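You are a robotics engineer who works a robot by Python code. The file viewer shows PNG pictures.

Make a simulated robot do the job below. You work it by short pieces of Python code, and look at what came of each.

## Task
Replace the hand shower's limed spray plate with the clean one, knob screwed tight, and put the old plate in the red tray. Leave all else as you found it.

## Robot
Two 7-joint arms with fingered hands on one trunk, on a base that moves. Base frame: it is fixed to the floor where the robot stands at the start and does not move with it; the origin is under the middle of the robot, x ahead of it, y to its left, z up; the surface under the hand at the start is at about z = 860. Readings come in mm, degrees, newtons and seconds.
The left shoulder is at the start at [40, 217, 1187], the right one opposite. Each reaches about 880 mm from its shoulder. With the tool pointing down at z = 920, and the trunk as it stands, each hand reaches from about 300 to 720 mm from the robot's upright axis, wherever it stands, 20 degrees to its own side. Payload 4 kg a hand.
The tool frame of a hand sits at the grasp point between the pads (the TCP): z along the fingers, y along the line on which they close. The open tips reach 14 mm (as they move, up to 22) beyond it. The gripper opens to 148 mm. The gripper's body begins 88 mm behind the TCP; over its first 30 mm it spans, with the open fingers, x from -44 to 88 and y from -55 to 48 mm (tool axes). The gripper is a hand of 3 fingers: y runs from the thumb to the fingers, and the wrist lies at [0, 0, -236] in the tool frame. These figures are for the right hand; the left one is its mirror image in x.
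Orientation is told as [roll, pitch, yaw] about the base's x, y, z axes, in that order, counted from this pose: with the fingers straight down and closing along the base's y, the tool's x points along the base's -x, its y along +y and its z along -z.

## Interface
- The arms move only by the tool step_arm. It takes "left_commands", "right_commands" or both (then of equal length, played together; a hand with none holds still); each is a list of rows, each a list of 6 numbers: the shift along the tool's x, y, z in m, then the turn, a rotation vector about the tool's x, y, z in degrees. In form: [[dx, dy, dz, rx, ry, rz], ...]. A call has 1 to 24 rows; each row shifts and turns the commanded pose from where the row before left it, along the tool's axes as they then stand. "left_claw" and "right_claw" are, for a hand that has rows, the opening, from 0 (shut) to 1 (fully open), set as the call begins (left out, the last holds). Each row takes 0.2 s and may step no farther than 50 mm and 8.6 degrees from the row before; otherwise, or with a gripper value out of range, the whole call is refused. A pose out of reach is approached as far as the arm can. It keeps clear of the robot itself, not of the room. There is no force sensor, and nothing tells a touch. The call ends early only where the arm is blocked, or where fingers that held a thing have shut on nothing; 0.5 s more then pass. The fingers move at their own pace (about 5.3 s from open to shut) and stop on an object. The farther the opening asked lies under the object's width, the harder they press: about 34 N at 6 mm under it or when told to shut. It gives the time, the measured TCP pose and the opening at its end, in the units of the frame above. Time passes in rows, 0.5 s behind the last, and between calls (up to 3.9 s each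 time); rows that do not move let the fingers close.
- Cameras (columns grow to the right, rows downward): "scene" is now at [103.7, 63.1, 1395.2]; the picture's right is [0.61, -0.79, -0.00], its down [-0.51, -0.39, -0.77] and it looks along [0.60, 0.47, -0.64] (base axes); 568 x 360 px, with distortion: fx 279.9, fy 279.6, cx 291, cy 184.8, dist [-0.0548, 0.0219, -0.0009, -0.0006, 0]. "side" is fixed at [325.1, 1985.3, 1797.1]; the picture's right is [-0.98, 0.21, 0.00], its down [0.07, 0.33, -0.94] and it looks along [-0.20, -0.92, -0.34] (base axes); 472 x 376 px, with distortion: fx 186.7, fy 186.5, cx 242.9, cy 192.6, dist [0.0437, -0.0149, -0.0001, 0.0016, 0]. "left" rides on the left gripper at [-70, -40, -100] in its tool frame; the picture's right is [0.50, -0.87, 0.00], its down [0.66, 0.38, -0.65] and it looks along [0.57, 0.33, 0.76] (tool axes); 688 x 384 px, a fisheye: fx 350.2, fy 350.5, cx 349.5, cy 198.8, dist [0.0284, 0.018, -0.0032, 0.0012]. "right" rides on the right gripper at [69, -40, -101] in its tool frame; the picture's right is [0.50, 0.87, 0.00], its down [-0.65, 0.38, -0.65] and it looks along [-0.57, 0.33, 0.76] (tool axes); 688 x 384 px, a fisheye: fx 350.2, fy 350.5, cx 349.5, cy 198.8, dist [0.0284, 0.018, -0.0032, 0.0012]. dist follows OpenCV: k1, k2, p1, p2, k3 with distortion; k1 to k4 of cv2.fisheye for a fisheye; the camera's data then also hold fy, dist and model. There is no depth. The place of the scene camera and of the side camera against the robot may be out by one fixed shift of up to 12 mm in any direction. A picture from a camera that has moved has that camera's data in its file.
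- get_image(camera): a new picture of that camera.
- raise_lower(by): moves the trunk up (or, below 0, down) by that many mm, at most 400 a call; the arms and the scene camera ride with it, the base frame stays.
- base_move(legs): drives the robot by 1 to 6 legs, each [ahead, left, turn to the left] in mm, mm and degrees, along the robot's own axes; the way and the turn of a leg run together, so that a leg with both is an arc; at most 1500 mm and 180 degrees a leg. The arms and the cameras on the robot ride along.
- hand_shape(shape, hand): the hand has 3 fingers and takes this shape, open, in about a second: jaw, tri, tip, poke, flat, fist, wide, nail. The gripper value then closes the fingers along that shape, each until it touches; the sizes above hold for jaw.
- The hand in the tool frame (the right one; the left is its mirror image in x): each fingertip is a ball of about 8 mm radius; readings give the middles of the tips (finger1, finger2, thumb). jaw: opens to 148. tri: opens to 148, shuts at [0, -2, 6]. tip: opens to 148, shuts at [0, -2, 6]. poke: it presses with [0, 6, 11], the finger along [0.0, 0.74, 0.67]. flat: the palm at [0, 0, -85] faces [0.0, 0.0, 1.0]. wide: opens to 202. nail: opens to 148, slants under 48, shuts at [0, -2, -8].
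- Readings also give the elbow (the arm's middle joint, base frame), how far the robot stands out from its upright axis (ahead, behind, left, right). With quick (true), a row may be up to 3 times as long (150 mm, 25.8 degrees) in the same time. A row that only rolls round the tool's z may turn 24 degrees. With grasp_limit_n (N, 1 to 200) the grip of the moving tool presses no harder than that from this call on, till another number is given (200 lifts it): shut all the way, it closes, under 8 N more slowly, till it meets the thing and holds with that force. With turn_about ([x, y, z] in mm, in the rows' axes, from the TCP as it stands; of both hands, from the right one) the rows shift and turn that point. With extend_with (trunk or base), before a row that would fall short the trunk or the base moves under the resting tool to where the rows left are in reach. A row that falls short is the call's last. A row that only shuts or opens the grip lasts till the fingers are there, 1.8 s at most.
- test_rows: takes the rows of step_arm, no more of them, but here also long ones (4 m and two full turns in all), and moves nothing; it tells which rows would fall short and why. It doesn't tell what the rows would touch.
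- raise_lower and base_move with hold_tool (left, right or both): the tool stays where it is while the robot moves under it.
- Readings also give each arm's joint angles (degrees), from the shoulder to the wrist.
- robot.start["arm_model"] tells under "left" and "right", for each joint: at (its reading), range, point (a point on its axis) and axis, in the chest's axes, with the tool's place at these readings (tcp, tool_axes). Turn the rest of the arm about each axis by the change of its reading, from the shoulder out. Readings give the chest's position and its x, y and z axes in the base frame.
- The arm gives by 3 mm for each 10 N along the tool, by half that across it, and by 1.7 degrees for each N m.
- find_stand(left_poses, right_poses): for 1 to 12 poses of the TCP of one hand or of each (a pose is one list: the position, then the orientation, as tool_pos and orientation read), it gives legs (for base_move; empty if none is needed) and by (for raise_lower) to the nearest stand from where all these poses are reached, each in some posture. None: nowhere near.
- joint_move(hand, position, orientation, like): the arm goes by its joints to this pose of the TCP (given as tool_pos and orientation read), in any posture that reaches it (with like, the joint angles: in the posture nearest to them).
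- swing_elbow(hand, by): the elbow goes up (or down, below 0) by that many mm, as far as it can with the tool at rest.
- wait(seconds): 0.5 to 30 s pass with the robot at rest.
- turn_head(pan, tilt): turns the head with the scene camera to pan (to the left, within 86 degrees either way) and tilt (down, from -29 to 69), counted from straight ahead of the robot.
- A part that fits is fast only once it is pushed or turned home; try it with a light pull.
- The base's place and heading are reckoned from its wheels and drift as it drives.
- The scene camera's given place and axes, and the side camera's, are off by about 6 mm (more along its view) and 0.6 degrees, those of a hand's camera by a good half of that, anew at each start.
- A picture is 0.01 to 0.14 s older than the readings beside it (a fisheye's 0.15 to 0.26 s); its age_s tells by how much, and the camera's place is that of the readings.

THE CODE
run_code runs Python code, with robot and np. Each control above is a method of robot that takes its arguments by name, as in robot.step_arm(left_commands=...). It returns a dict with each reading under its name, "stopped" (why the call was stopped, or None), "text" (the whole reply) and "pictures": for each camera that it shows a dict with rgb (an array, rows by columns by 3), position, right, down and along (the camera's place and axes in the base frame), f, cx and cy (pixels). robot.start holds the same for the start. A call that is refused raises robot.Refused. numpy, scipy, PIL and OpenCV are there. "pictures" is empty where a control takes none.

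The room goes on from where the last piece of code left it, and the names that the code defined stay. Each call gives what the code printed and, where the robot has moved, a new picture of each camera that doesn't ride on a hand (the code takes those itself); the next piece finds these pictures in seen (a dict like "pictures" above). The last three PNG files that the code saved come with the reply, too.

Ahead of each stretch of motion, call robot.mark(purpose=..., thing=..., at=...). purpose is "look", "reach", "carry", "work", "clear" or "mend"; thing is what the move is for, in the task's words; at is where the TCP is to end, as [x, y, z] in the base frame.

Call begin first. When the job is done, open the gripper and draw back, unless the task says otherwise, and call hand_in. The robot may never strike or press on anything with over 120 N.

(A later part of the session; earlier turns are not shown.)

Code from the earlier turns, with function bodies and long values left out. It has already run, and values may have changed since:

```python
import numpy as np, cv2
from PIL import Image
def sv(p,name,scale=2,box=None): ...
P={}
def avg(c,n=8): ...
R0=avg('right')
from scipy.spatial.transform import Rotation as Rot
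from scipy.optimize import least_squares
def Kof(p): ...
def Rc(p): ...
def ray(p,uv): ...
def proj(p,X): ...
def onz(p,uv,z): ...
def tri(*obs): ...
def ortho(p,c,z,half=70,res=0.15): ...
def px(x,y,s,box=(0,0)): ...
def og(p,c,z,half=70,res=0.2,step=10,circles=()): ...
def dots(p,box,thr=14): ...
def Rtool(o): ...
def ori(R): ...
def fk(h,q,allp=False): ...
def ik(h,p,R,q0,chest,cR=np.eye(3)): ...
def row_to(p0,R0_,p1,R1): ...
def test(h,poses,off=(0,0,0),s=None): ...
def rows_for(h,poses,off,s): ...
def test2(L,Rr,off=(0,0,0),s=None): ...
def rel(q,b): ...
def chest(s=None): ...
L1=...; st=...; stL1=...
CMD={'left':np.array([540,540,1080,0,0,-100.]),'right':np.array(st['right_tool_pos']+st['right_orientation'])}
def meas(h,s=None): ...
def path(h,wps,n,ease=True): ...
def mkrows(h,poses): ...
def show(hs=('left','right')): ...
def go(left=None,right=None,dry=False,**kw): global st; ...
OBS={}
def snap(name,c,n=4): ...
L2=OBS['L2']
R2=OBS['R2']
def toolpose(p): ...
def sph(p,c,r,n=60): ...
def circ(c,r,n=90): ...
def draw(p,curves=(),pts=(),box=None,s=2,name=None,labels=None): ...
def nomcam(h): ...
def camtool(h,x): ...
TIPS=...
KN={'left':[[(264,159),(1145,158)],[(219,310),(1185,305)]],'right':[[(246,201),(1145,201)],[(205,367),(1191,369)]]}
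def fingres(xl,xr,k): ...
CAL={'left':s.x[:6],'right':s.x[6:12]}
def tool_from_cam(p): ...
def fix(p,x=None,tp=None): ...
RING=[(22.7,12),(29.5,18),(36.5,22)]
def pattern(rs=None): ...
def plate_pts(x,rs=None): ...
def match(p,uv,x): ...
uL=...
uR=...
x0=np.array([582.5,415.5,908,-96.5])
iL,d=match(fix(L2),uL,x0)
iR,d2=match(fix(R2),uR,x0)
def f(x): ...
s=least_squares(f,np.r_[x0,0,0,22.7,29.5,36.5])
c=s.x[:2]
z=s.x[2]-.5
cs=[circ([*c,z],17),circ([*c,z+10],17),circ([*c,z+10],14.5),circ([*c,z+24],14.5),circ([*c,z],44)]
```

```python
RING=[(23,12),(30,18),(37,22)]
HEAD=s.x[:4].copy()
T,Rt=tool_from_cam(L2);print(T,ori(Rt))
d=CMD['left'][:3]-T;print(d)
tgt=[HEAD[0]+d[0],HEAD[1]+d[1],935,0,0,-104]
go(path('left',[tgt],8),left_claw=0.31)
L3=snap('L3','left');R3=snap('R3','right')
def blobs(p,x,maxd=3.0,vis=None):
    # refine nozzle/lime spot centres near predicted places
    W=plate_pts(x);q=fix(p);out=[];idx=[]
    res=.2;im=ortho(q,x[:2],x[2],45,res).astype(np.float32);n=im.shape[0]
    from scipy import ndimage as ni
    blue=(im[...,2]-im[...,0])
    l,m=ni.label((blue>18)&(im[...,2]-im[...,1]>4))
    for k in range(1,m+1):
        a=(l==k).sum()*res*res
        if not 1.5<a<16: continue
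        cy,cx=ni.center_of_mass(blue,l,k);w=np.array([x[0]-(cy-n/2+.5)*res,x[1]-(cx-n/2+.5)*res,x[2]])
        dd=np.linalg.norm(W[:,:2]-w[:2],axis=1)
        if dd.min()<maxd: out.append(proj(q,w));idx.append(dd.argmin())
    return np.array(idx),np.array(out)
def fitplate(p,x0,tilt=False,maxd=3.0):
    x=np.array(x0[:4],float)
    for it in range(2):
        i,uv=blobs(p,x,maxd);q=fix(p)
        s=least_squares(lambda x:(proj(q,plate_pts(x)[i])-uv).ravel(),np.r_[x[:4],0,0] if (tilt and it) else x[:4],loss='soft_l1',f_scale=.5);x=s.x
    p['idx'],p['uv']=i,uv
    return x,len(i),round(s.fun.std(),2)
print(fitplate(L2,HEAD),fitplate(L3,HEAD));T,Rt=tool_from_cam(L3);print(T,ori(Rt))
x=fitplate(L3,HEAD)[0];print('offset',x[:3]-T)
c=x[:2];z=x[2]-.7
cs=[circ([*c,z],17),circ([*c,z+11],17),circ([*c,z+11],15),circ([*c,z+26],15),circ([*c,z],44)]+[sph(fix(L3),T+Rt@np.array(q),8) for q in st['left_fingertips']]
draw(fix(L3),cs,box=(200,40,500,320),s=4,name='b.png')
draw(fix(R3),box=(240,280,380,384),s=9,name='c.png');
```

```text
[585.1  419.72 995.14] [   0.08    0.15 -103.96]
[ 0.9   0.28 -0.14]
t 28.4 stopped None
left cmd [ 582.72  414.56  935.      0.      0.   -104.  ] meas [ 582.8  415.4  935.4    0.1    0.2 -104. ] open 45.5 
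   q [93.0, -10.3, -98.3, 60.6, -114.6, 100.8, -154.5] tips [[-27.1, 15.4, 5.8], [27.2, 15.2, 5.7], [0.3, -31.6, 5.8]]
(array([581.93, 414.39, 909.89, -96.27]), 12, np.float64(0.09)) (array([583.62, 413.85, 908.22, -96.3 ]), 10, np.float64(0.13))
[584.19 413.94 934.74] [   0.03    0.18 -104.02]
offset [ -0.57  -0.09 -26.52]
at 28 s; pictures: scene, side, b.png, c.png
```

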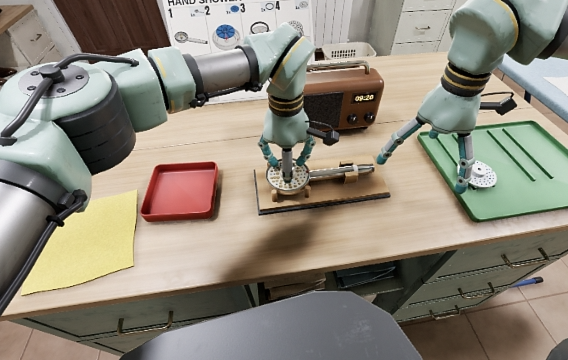

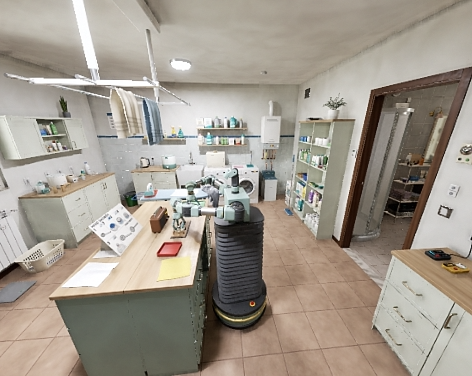

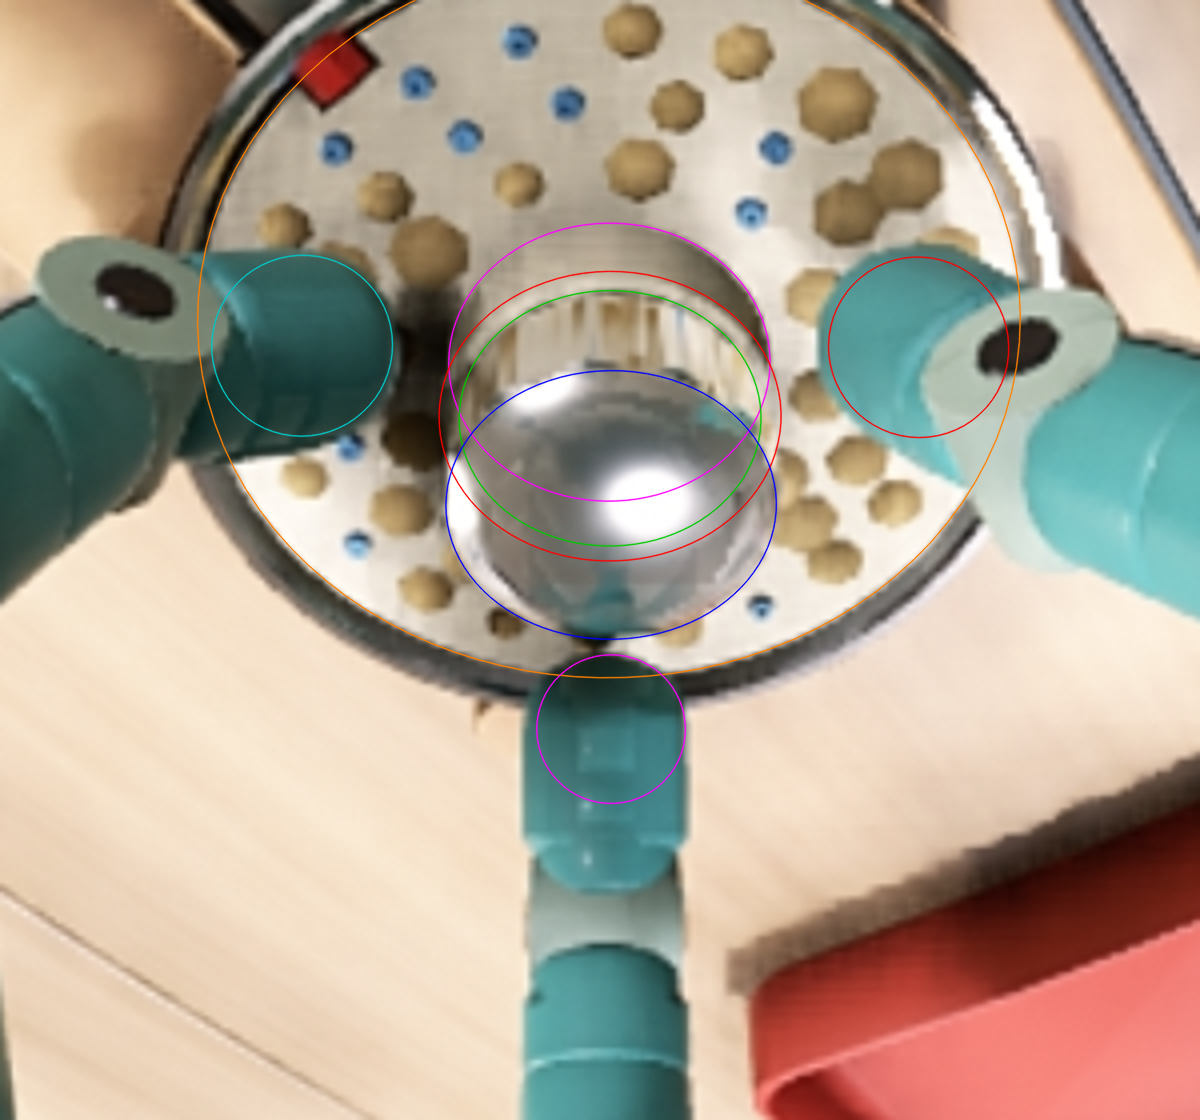

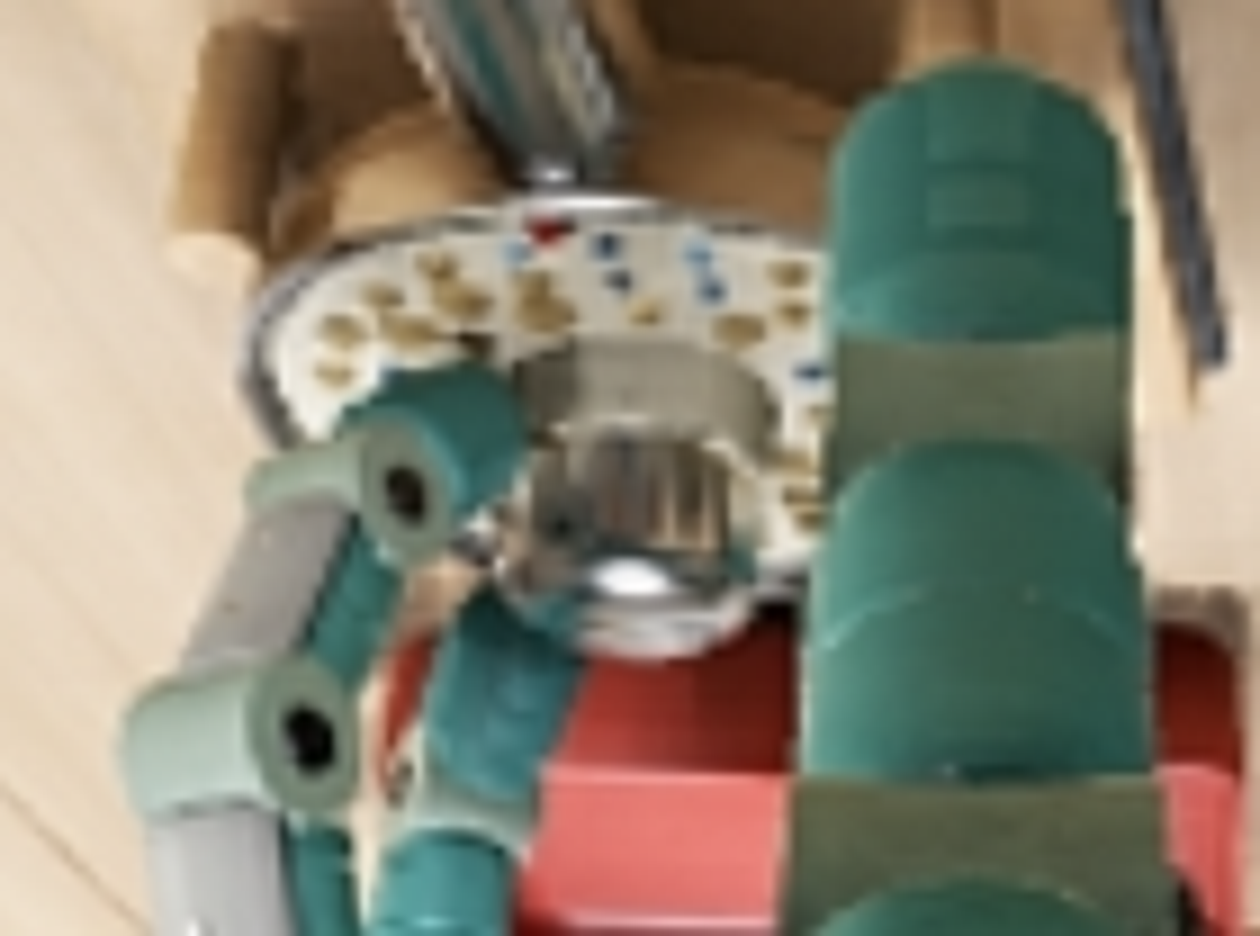

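```python
def relplate(p,x0=None,tilt=False):
    x,n,e=fitplate(p,HEAD if x0 is None else x0,tilt);T,Rt=tool_from_cam(p)
    cm=p['cmd'][p['cam']]
    yaw=(x[3]-ori(Rt)[2]+cm[5]+180)%360-180
    print('plate-tool',x[:3]-T,'plate by cmd',cm[:3]+x[:3]-T,'yaw',x[3].round(2),'by cmd',yaw.round(2),x[4:],n,e)
    return x
KXY=CMD['left'][:2]+[-0.5,-0.1]
robot.mark(purpose='work',thing='knob (unscrew it)',at=[float(KXY[0]),float(KXY[1]),935])
tgt=[*KXY,933.5,0,0,-104]
go([tgt]*5,left_claw=0.0)
L4=snap('L4','left');relplate(L4)
go(path('left',[[*KXY,933.6,0,0,-64]],5))
L5=snap('L5','left');relplate(L5);R5=snap('R5','right')
Image.fromarray(np.hstack([draw(p,box=(200,20,500,320),s=2.5) for p in (L4,L5)])).save('b.png')
draw(fix(R5),box=(160,90,440,384),s=3,name='c.png');
```

```text
t 30.0 stopped None
left cmd [ 582.22  414.46  933.5     0.      0.   -104.  ] meas [ 582.9  413.6  934.3    0.3    0.1 -104.3] open 25.7 
   q [92.9, -10.2, -98.2, 61.2, -114.7, 100.4, -154.1] tips [[-15.5, 9.9, 5.0], [14.4, 10.1, 4.8], [-0.2, -18.6, 5.5]]
Traceback (most recent call last):
  File "code19", line 12, in <module>
    L4=snap('L4','left');relplate(L4)
                         ~~~~~~~~^^^^
  File "code19", line 3, in relplate
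    x,n,e=fitplate(p,HEAD if x0 is None else x0,tilt);T,Rt=tool_from_cam(p)
          ~~~~~~~~^^^^^^^^^^^^^^^^^^^^^^^^^^^^^^^^^^^
  File "code18", line 27, in fitplate
    s=least_squares(lambda x:(proj(q,plate_pts(x)[i])-uv).ravel(),np.r_[x[:4],0,0] if (tilt and it) else x[:4],loss='soft_l1',f_scale=.5);x=s.x
  File "code18", line 27, in <lambda>
    s=least_squares(lambda x:(proj(q,plate_pts(x)[i])-uv).ravel(),np.r_[x[:4],0,0] if (tilt and it) else x[:4],loss='soft_l1',f_scale=.5);x=s.x
                                     ~~~~~~~~~~~~^^^
IndexError: arrays used as indices must be of integer (or boolean) type
at 30 s; pictures: scene, side
```

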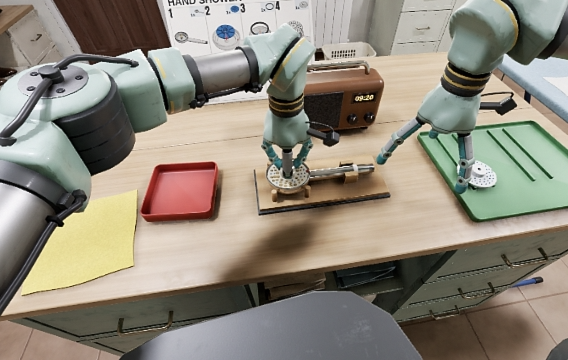

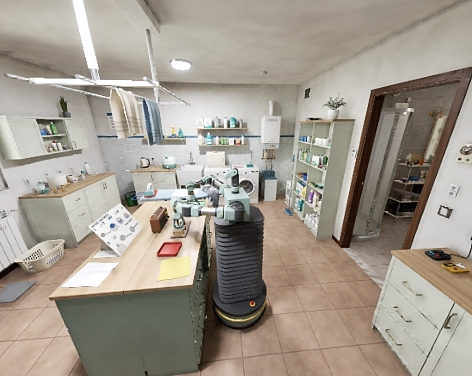

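```python
L4b=snap('L4b','left');R4=snap('R4','right')
Image.fromarray(np.hstack([draw(p,box=(200,0,500,320),s=2) for p in (L3,L4,L4b)])).save('b.png')
Image.fromarray(np.hstack([draw(p,box=(160,90,440,384),s=3) for p in (R3,R4)])).save('c.png')
r=robot.get_image(camera='left');print(r['text'])
```

```text
taken
at 30 s; pictures: b.png, c.png
```

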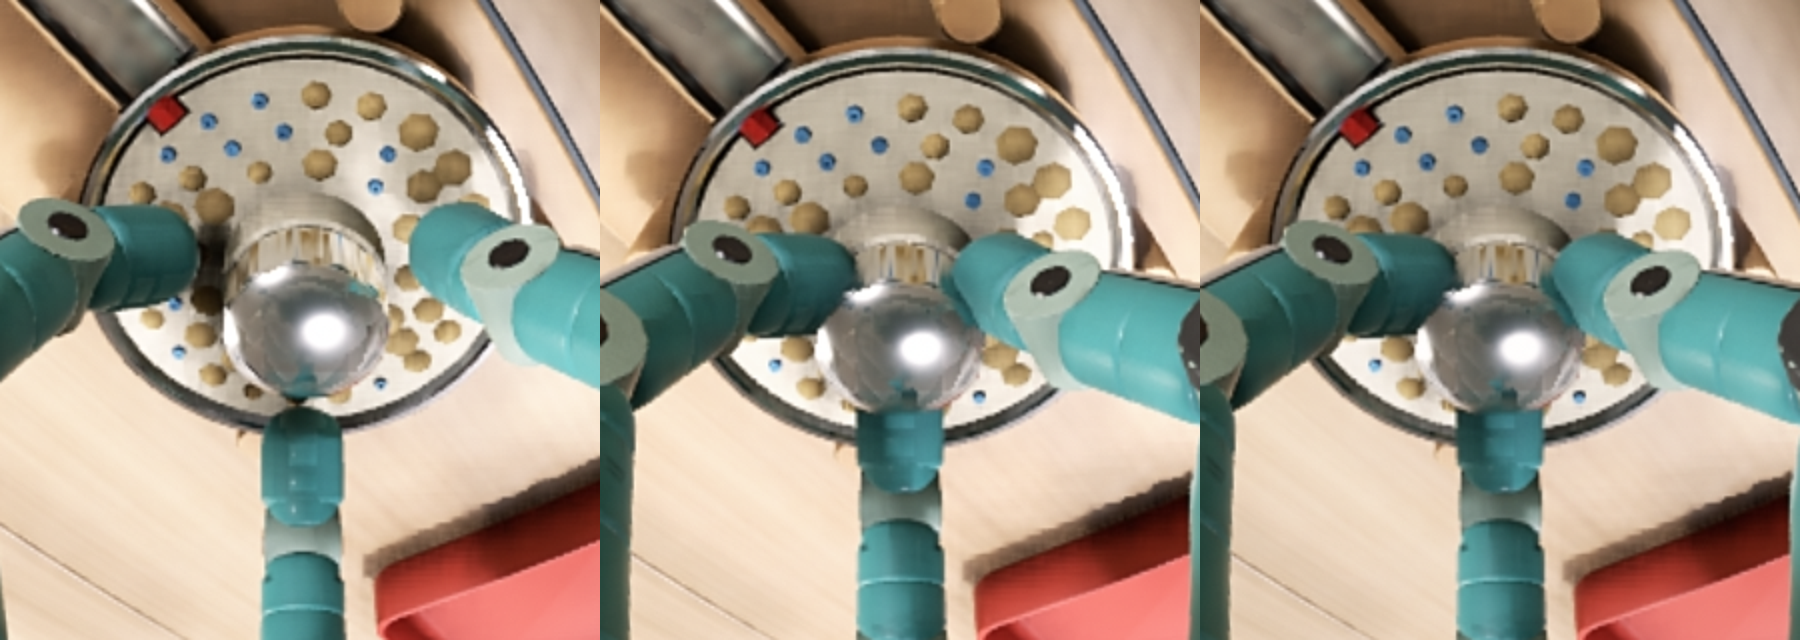

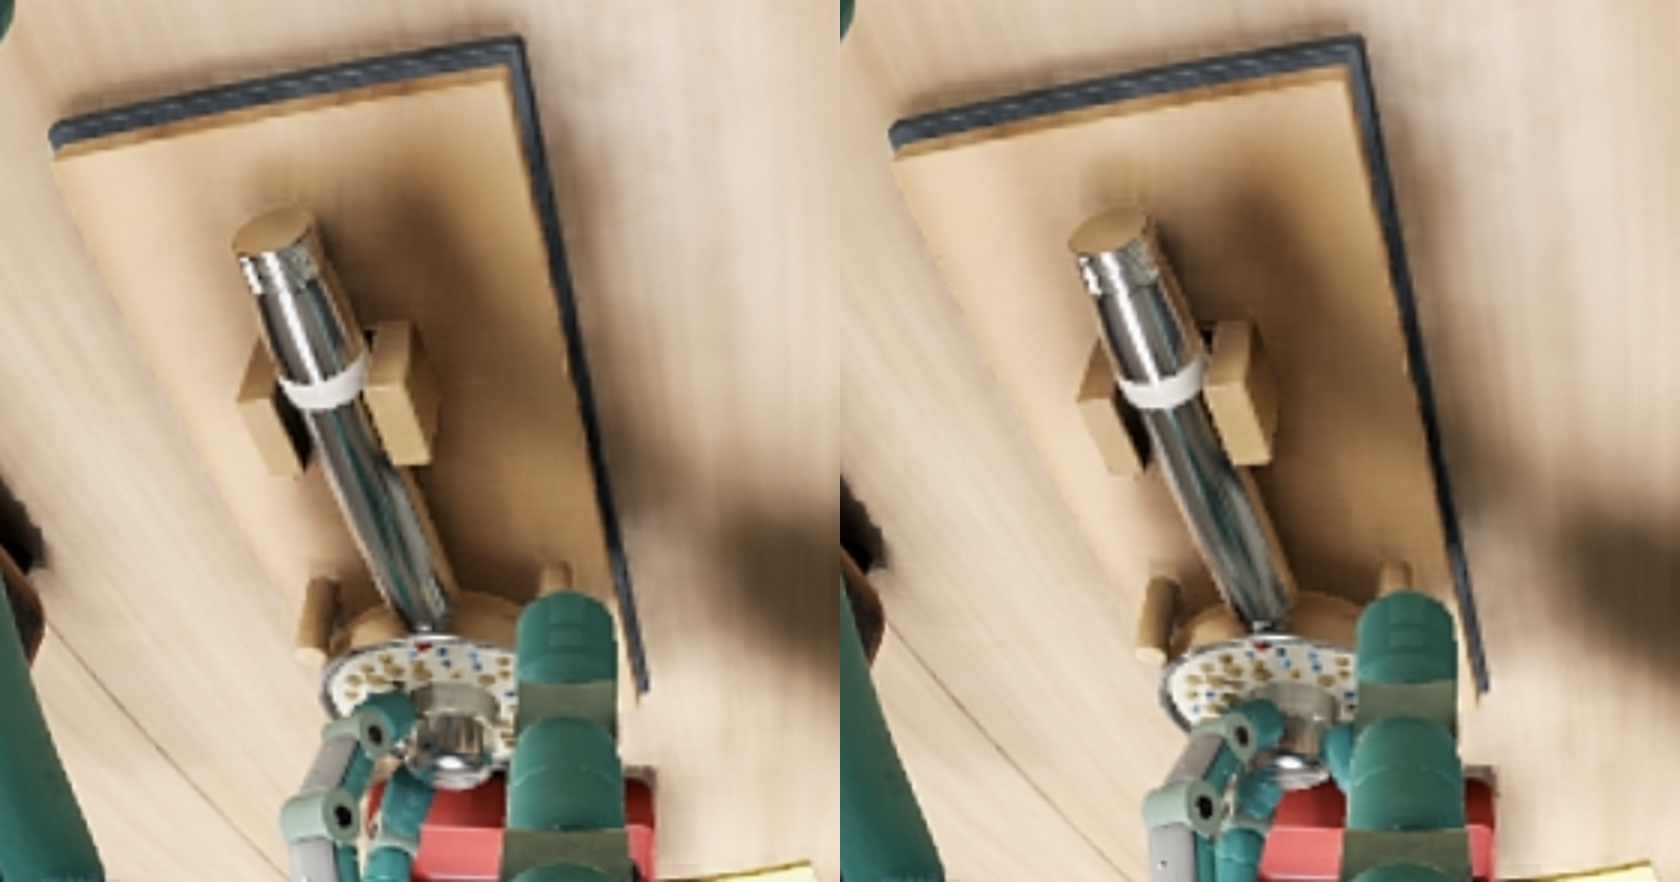

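```python
from scipy import ndimage as ni
def cmdpose(p):
    cm=p['cmd'][p['cam']];return cm[:3],Rtool(cm[3:])
def fixc(p,x=None): return fix(p,x,cmdpose(p))
def blobs(p,x,srch=4,ysr=4):
    q=fixc(p);res=.2;im=ortho(q,x[:2],x[2],48,res).astype(np.float32);n=im.shape[0]
    blue=(im[...,2]-im[...,0]);l,m=ni.label((blue>18)&(im[...,2]-im[...,1]>9));ws=[]
    for k in range(1,m+1):
        a=(l==k).sum()*res*res
        if not 1.2<a<16: continue
        cy,cx=ni.center_of_mass(blue,l,k);ws.append([x[0]-(cy-n/2+.5)*res,x[1]-(cx-n/2+.5)*res,x[2]])
    ws=np.array(ws);best=None
    for dy in np.arange(-ysr,ysr+.1,1):
      W=plate_pts(np.array(x[:4])+[0,0,0,dy])
      for a in np.arange(-srch,srch+.1,.5):
        for b in np.arange(-srch,srch+.1,.5):
            dd=np.linalg.norm(W[None,:,:2]+[a,b]-ws[:,None,:2],axis=2);sc=np.exp(-dd.min(1)**2/1.5).sum()
            if best is None or sc>best[0]: best=(sc,dd)
    dd=best[1];ok=dd.min(1)<1.5
    return dd.argmin(1)[ok],proj(q,ws[ok])
def fitplate(p,x0,tilt=False,srch=4,ysr=4):
    x=np.array(x0[:4],float);q=fixc(p)
    for it in range(2):
        i,uv=blobs(p,x,*((srch,ysr) if it==0 else (.5,0)))
        s=least_squares(lambda x:(proj(q,plate_pts(x)[i])-uv).ravel(),np.r_[x[:4],0,0] if (tilt and it) else x[:4],loss='soft_l1',f_scale=.4);x=s.x
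    p['idx'],p['uv'],p['fit']=i,uv,x
    print('plate',x,'minus tool',x[:3]-cmdpose(p)[0],'n',len(i),'rms',round(s.fun.std(),2))
    return x
for p in (L2,L3,L4): fitplate(p,HEAD)
HEAD=L3['fit'].copy()
go(path('left',[[*KXY,933.6,0,0,-64]],5))
L5=snap('L5','left');R5=snap('R5','right')
Image.fromarray(np.hstack([draw(p,box=(200,0,500,320),s=2.5) for p in (L4,L5)])).save('b.png')
Image.fromarray(np.hstack([draw(p,box=(160,90,440,384),s=3) for p in (R4,R5)])).save('c.png')
fitplate(L5,HEAD)
```

```text
plate [582.67 414.5  909.66 -96.3 ] minus tool [ -3.33  -5.5  -85.34] n 12 rms 0.09
plate [582.16 414.44 908.38 -96.27] minus tool [ -0.56  -0.12 -26.62] n 10 rms 0.11
plate [583.24 414.97 910.04 -96.13] minus tool [  1.02   0.51 -23.46] n 9 rms 0.18
t 31.7 stopped None
left cmd [582.22 414.46 933.6    0.     0.   -64.  ] meas [580.2 416.1 935.9  -0.3   0.3 -64.4] open 25.7 
   q [91.7, -10.2, -95.9, 60.6, -117.5, 103.1, -116.0] tips [[-22.7, 2.1, 4.8], [8.2, 17.0, 3.2], [-0.2, -14.3, 3.4]]
plate [584.91 411.87 913.08 -93.49] minus tool [  2.69  -2.59 -20.52] n 8 rms 0.52
at 32 s; pictures: scene, side, b.png, c.png
```

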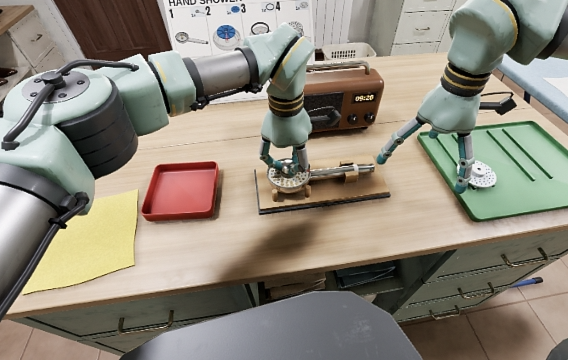

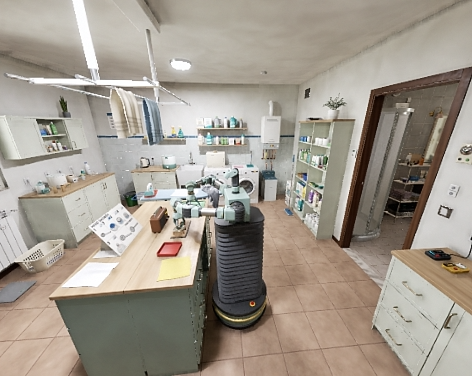

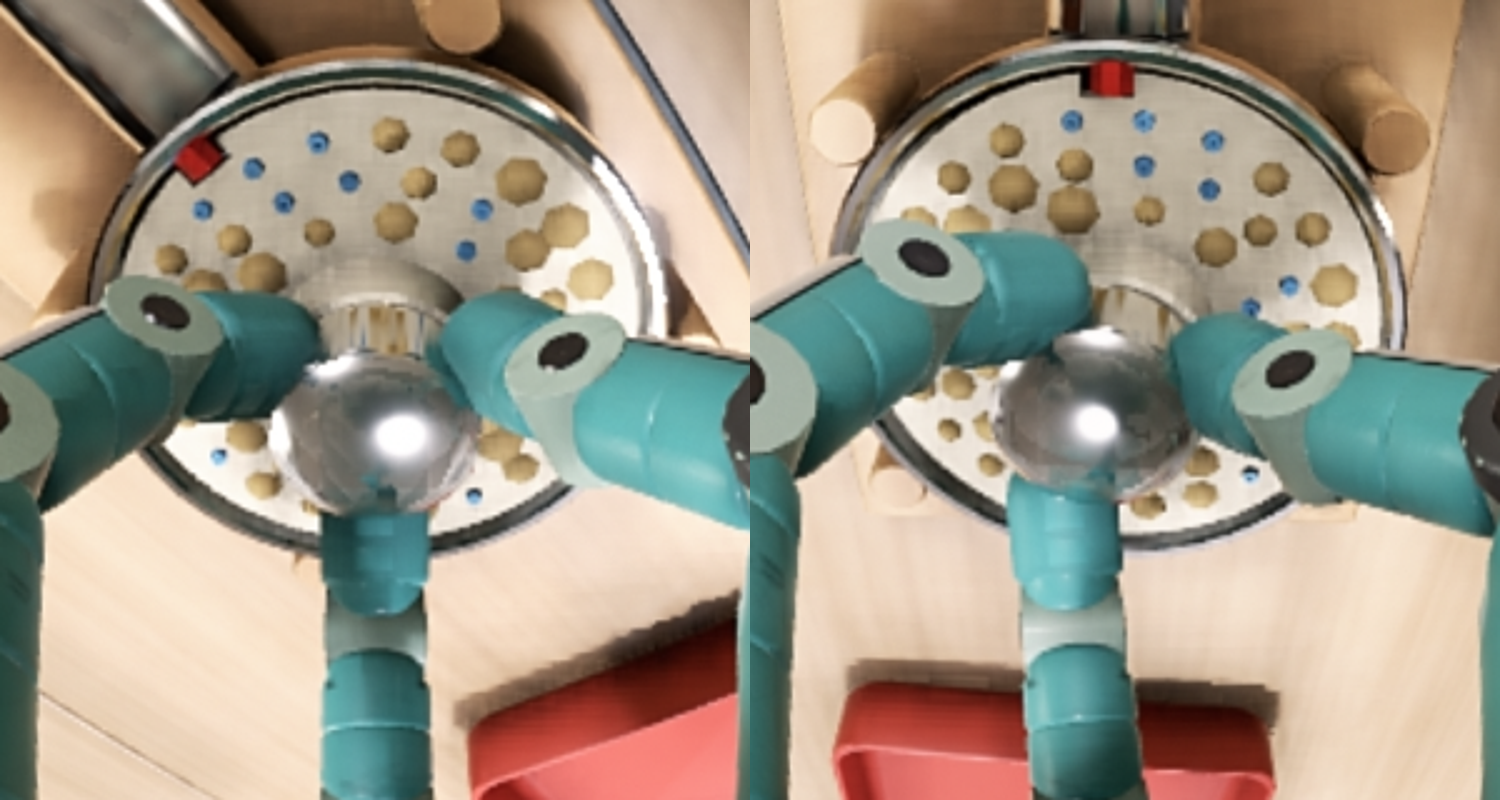

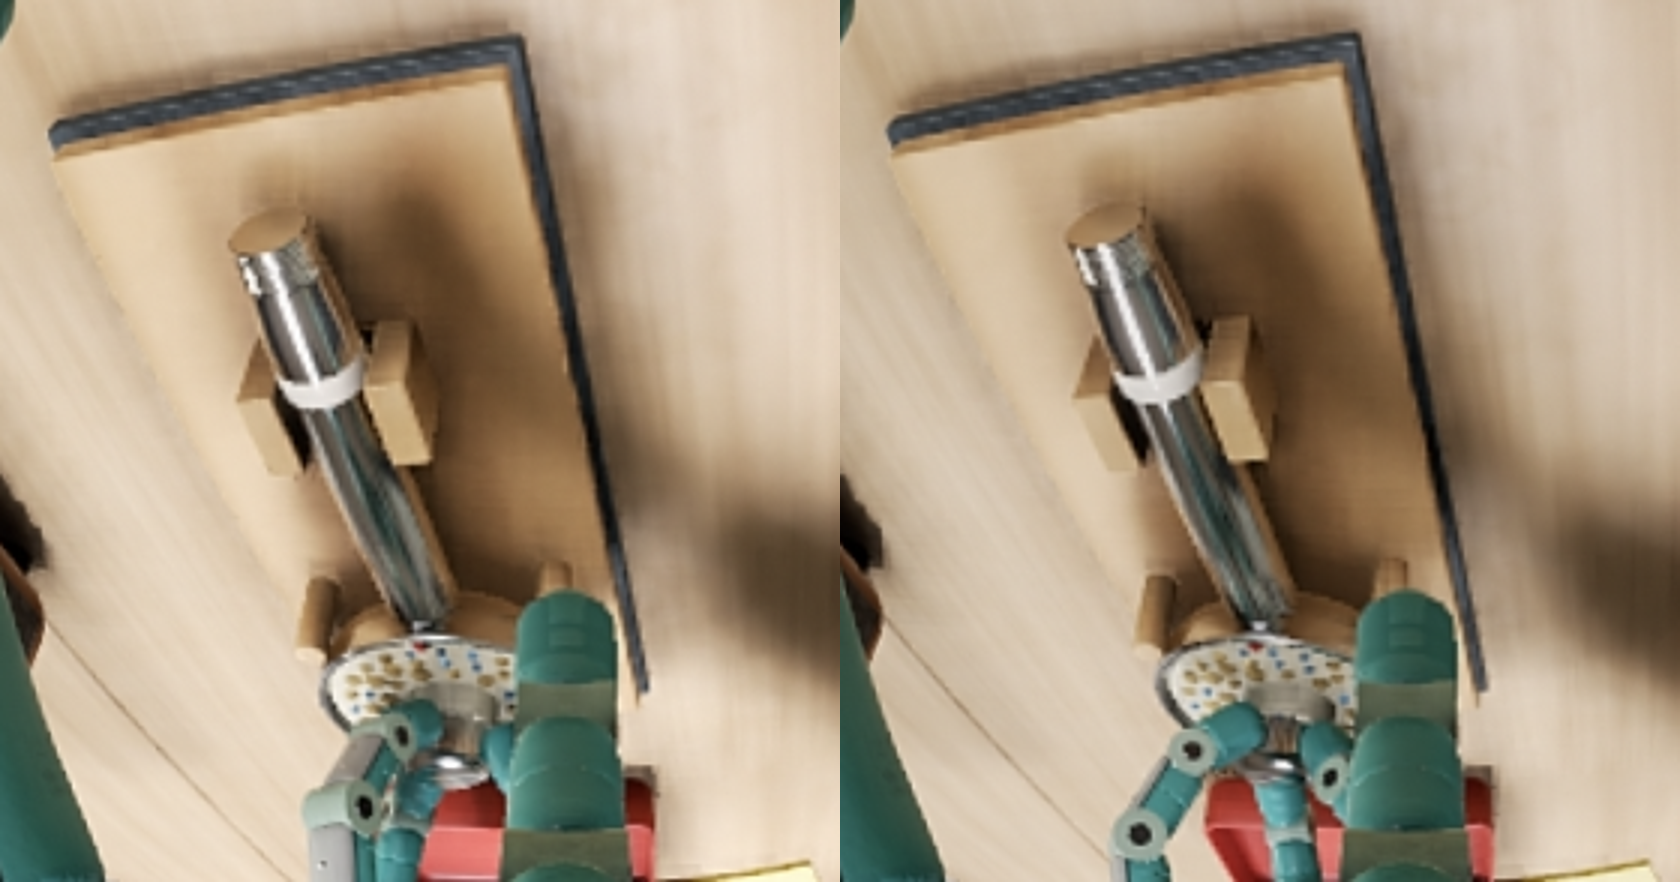

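```python
def blobs(p,x,srch=4,ysr=4,lime=True):
    q=fixc(p);res=.2;im=ortho(q,x[:2],x[2],48,res).astype(np.float32);n=im.shape[0]
    blue=(im[...,2]-im[...,0]);l,m=ni.label((blue>18)&(im[...,2]-im[...,1]>12));ws=[]
    def w_(cy,cx): return [x[0]-(cy-n/2+.5)*res,x[1]-(cx-n/2+.5)*res,x[2]]
    def roundish(mask,lim):
        yy,xx=np.nonzero(mask);ev=np.linalg.eigvalsh(np.cov(yy,xx));return ev[1]<lim*ev[0] and mask.sum()>0.93*4*np.pi*np.sqrt(ev[0]*ev[1])
    for k in range(1,m+1):
        mk=ni.binary_fill_holes(l==k);a=mk.sum()*res*res
        if not 1.5<a<16 or not roundish(mk,2.5): continue
        ws.append(w_(*ni.center_of_mass(mk)))
    if lime:
        sat=(im[...,0]-im[...,2])/(im[...,0]+1);l,m=ni.label(ni.binary_opening(sat>.25,iterations=3))
        for k in range(1,m+1):
            mk=l==k;a=mk.sum()*res*res
            if not 9<a<55 or not roundish(mk,1.3): continue
            ws.append(w_(*ni.center_of_mass(mk)))
    ws=np.array(ws);best=None
    for dy in np.arange(-ysr,ysr+.1,1):
      W=plate_pts(np.array(x[:4])+[0,0,0,dy])
      for a in np.arange(-srch,srch+.1,.5):
        for b in np.arange(-srch,srch+.1,.5):
            dd=np.linalg.norm(W[None,:,:2]+[a,b]-ws[:,None,:2],axis=2);sc=np.exp(-dd.min(1)**2/1.5).sum()
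            if best is None or sc>best[0]: best=(sc,dd)
    dd=best[1];ok=dd.min(1)<1.5
    return dd.argmin(1)[ok],proj(q,ws[ok])
L5b=snap('L5b','left')
for p in (L2,L3,L4b,L5b): fitplate(p,HEAD);fitplate(p,HEAD,True);print(tool_from_cam(p)[0],ori(tool_from_cam(p)[1]))
Image.fromarray(np.hstack([draw(p,pts=p['uv'],box=(200,0,500,300),s=3) for p in (L4b,L5b)])).save('b.png')
Image.fromarray(np.hstack([draw(p,box=(250,280,360,384),s=8) for p in (R4,R5)])).save('c.png')
S5=avg('scene');sv(S5,'a.png',9,(245,120,400,225))
```

```text
plate [582.71 414.55 909.   -96.3 ] minus tool [ -3.29  -5.45 -86.  ] n 30 rms 0.23
plate [582.67 414.52 909.11 -96.32  -0.46   0.16] minus tool [ -3.33  -5.48 -85.89] n 30 rms 0.22
[585.1  419.72 995.14] [   0.08    0.15 -103.96]
plate [582.22 414.52 907.8  -96.2 ] minus tool [ -0.5   -0.04 -27.2 ] n 20 rms 0.34
plate [582.18 414.48 907.87 -96.24  -0.43  -0.1 ] minus tool [ -0.54  -0.08 -27.13] n 20 rms 0.34
[584.19 413.94 934.74] [   0.03    0.18 -104.02]
plate [583.25 415.08 909.46 -96.03] minus tool [  1.03   0.62 -24.04] n 19 rms 0.4
plate [583.16 415.   909.59 -95.93   0.04   0.82] minus tool [  0.93   0.54 -23.91] n 19 rms 0.33
[583.06 415.33 934.61] [   0.39   -0.06 -104.18]
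plate [584.58 413.07 909.46 -93.56] minus tool [  2.36  -1.39 -24.14] n 20 rms 0.99
plate [584.53 413.24 908.74 -92.97   1.19   4.4 ] minus tool [  2.31  -1.22 -24.86] n 20 rms 0.19
[579.85 415.77 935.32] [ -0.26   0.08 -64.41]
at 32 s; pictures: b.png, c.png, a.png
```

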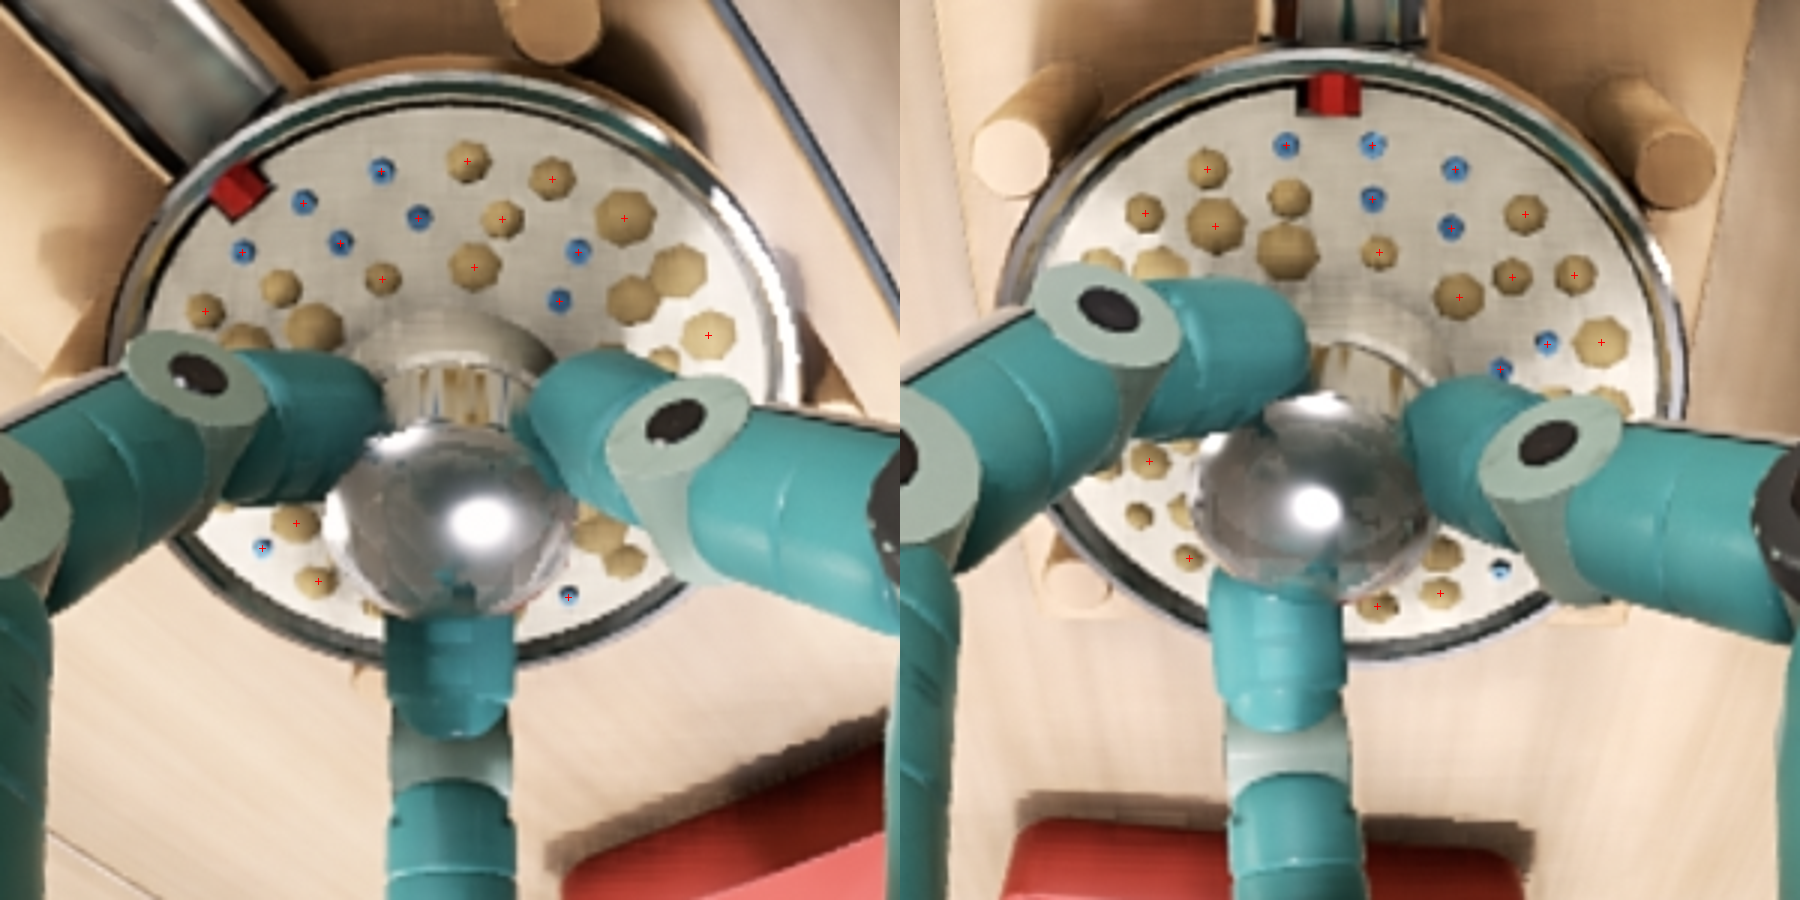

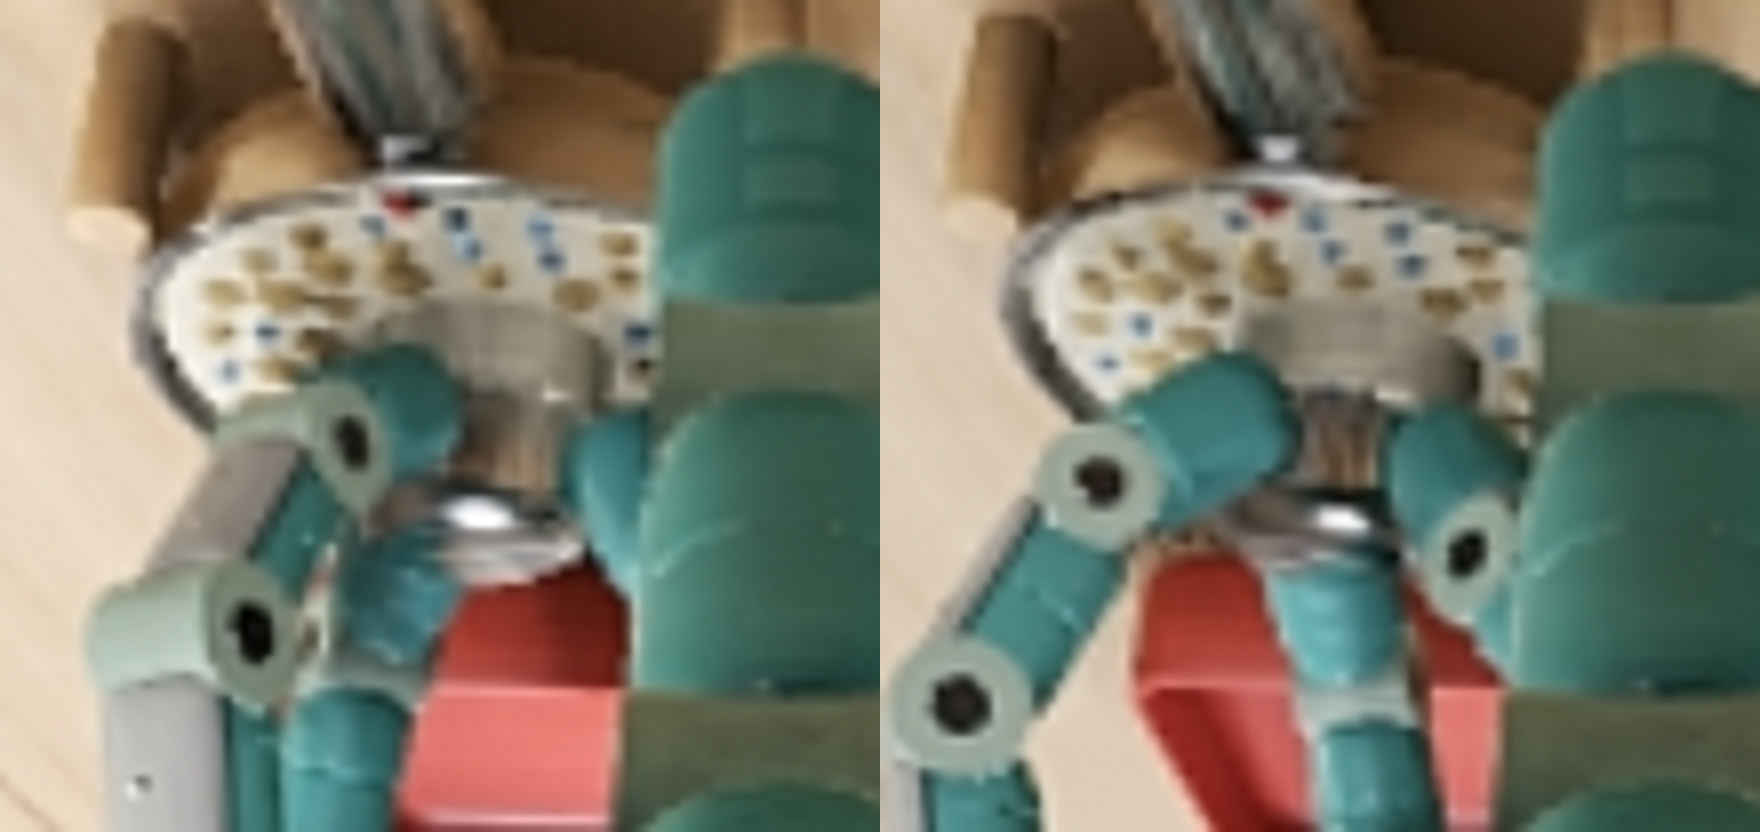

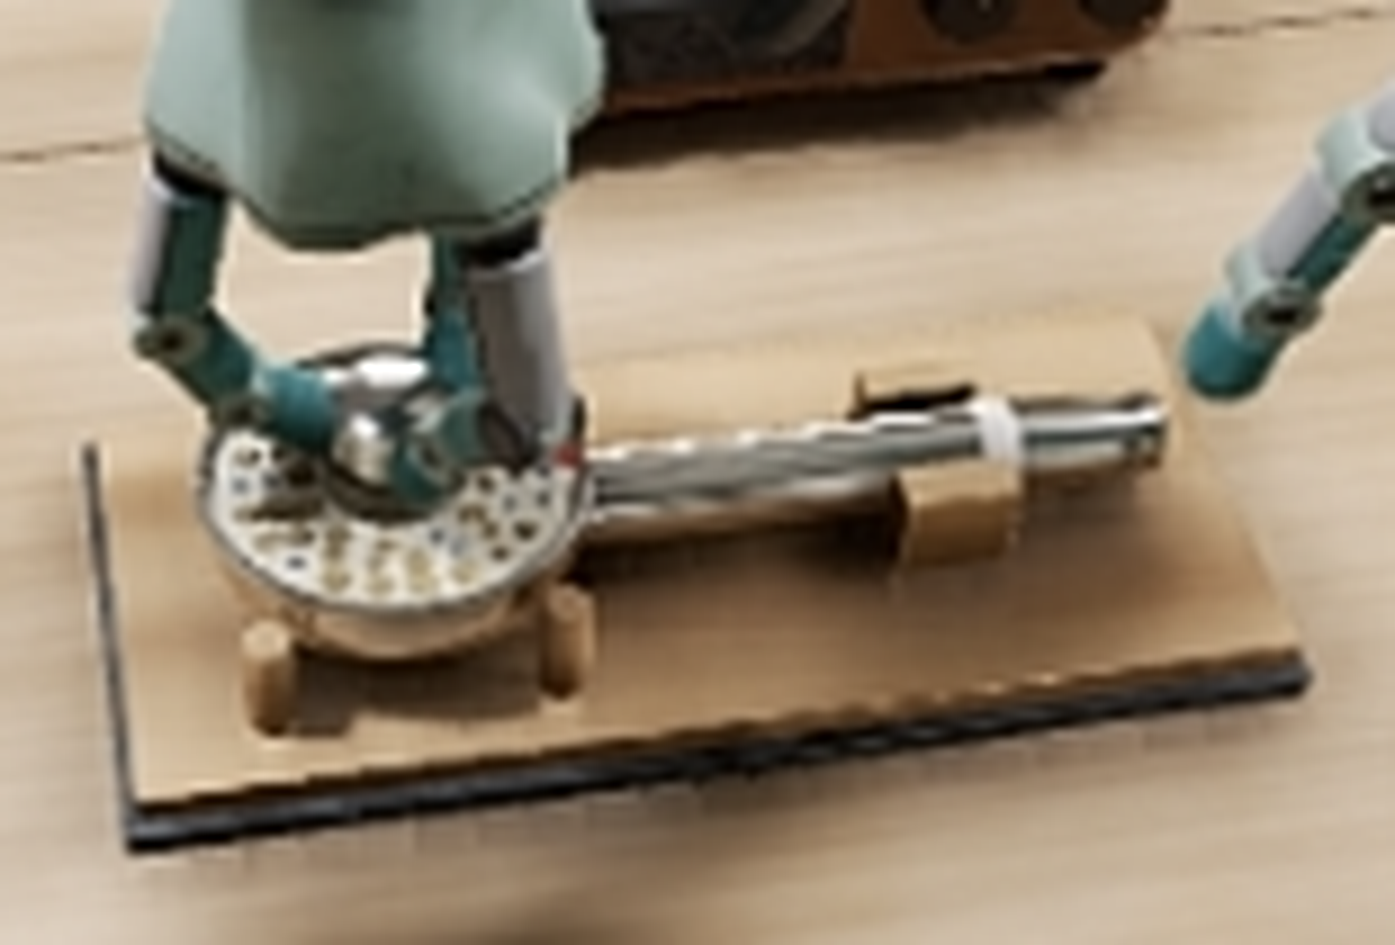

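```python
def kpose(yaw,z,off=(0,0)):
    R=Rtool([0,0,yaw]);p=np.array([*KXY,z])-R@np.array([*off,0]);return np.array([*p,0,0,yaw])
def koff():
    c=CMD['left'];return (Rtool(c[3:]).T@(np.array([*KXY,c[2]])-c[:3]))[:2]
def kturn(yaw,z,off,n,noff=None):
    c=CMD['left'];o0=koff();noff=noff or n
    return [kpose(c[5]+(yaw-c[5])*i/n,c[2]+(z-c[2])*i/n,o0+(np.array(off)-o0)*min(1,i/noff)) for i in range(1,n+1)]
def look(nm,fit=True):
    l=snap('L'+nm,'left');r=snap('R'+nm,'right')
    Image.fromarray(np.hstack([draw(l,box=(200,0,500,294),s=3),draw(r,box=(160,90,440,384),s=3)])).save('b.png')
    print('cam pose',tool_from_cam(l)[0],'dev',(tool_from_cam(l)[0]+meas('left')[:3])/2-CMD['left'][:3])
    if fit:
      try:
        x=fitplate(l,HEAD,True,srch=5,ysr=5)
        k=x[:3]+20*np.array([np.radians(x[5]),-np.radians(x[4]),1]);print('knob in tool',Rtool(CMD['left'][3:]).T@(k-CMD['left'][:3]))
      except Exception as e: print('fit failed',e)
    return l,r
go(kturn(-34,933.7,(-4.3,3),5,3))
look('6');
```

```text
t 33.3 stopped None
left cmd [576.98 414.38 933.7    0.     0.   -34.  ] meas [578.3 413.1 935.7   0.1  -0.2 -34.3] open 27.0 
   q [89.9, -9.6, -92.6, 62.6, -122.8, 105.7, -85.3] tips [[-19.3, 7.7, 5.3], [14.8, 12.6, 3.8], [0.3, -17.0, 4.4]]
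cam pose [578.02 411.39 934.34] dev [ 1.18 -2.13  1.32]
plate [577.77 416.37 908.78 -93.36  -0.11   0.34] minus tool [  0.79   1.99 -24.92] n 16 rms 0.3
knob in tool [0.38 2.19 4.92]
at 33 s; pictures: scene, side, b.png
```

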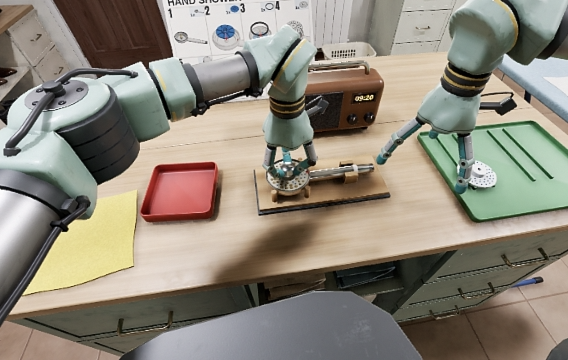

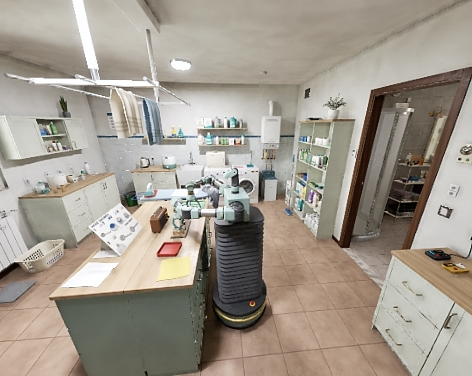

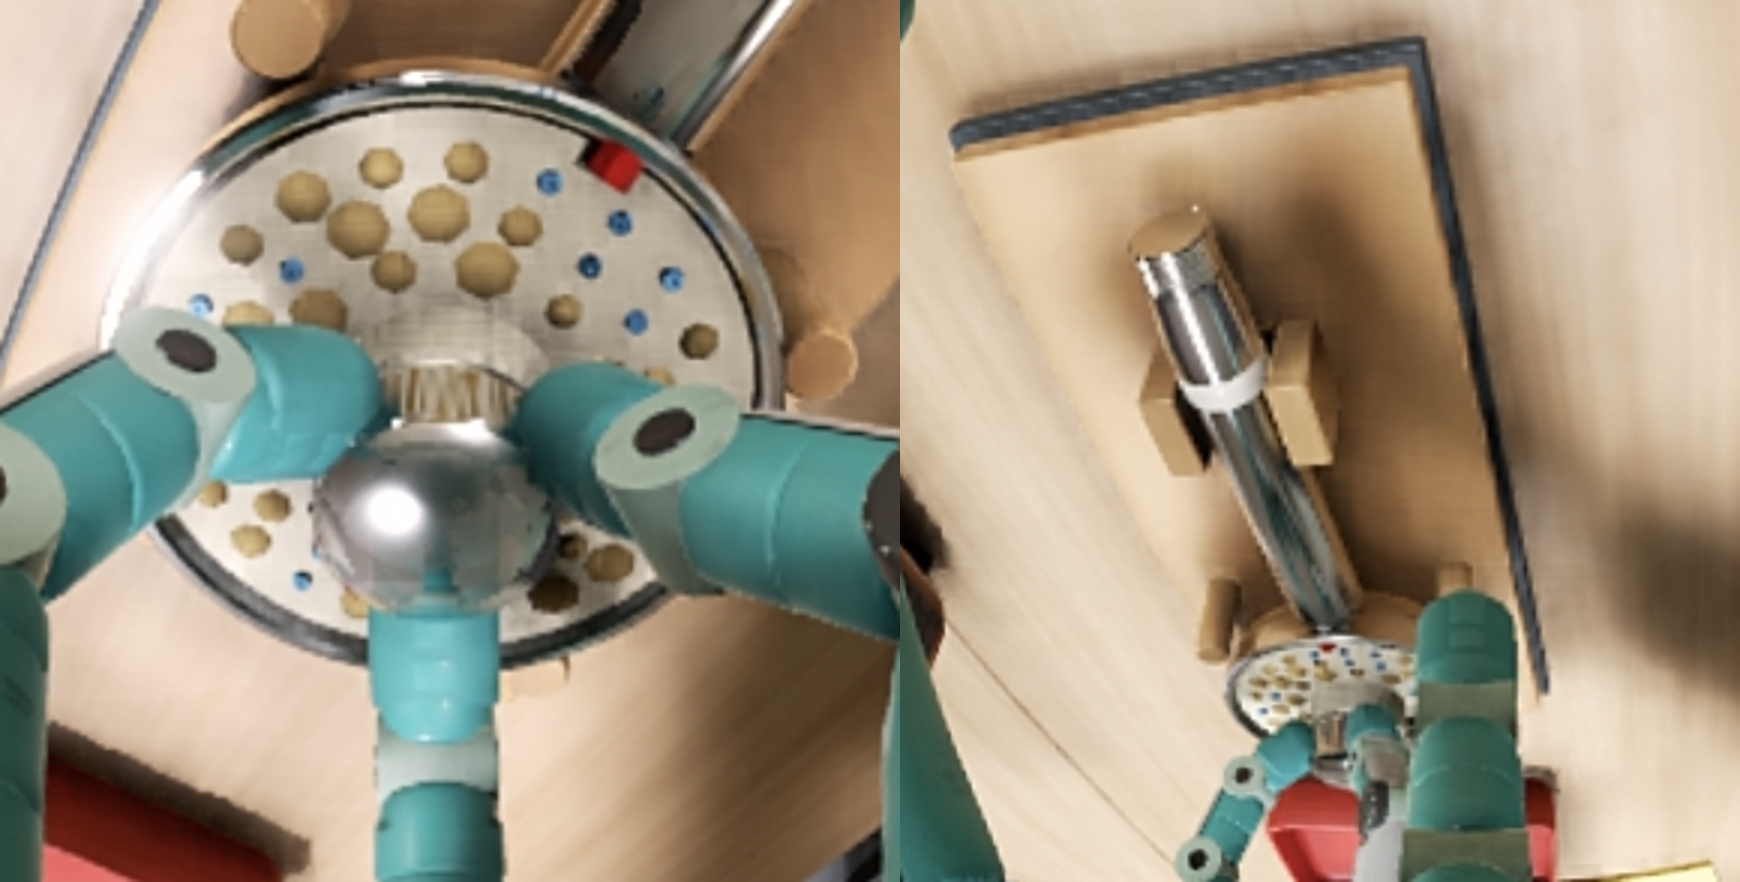

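```python
KXY=np.array([581.7,414.5])
go(kturn(106,935.0,(0.4,1.2),9,2))
look('7');
```

```text
Traceback (most recent call last):
  File "code24", line 3, in <module>
    go(kturn(106,935.0,(0.4,1.2),9,2))
    ~~^^^^^^^^^^^^^^^^^^^^^^^^^^^^^^^^
  File "code14", line 28, in go
    st=robot.step_arm(**a,**kw)
Refused: row 1 steps farther than a row can; nothing moved
at 33 s; pictures: scene, side
```

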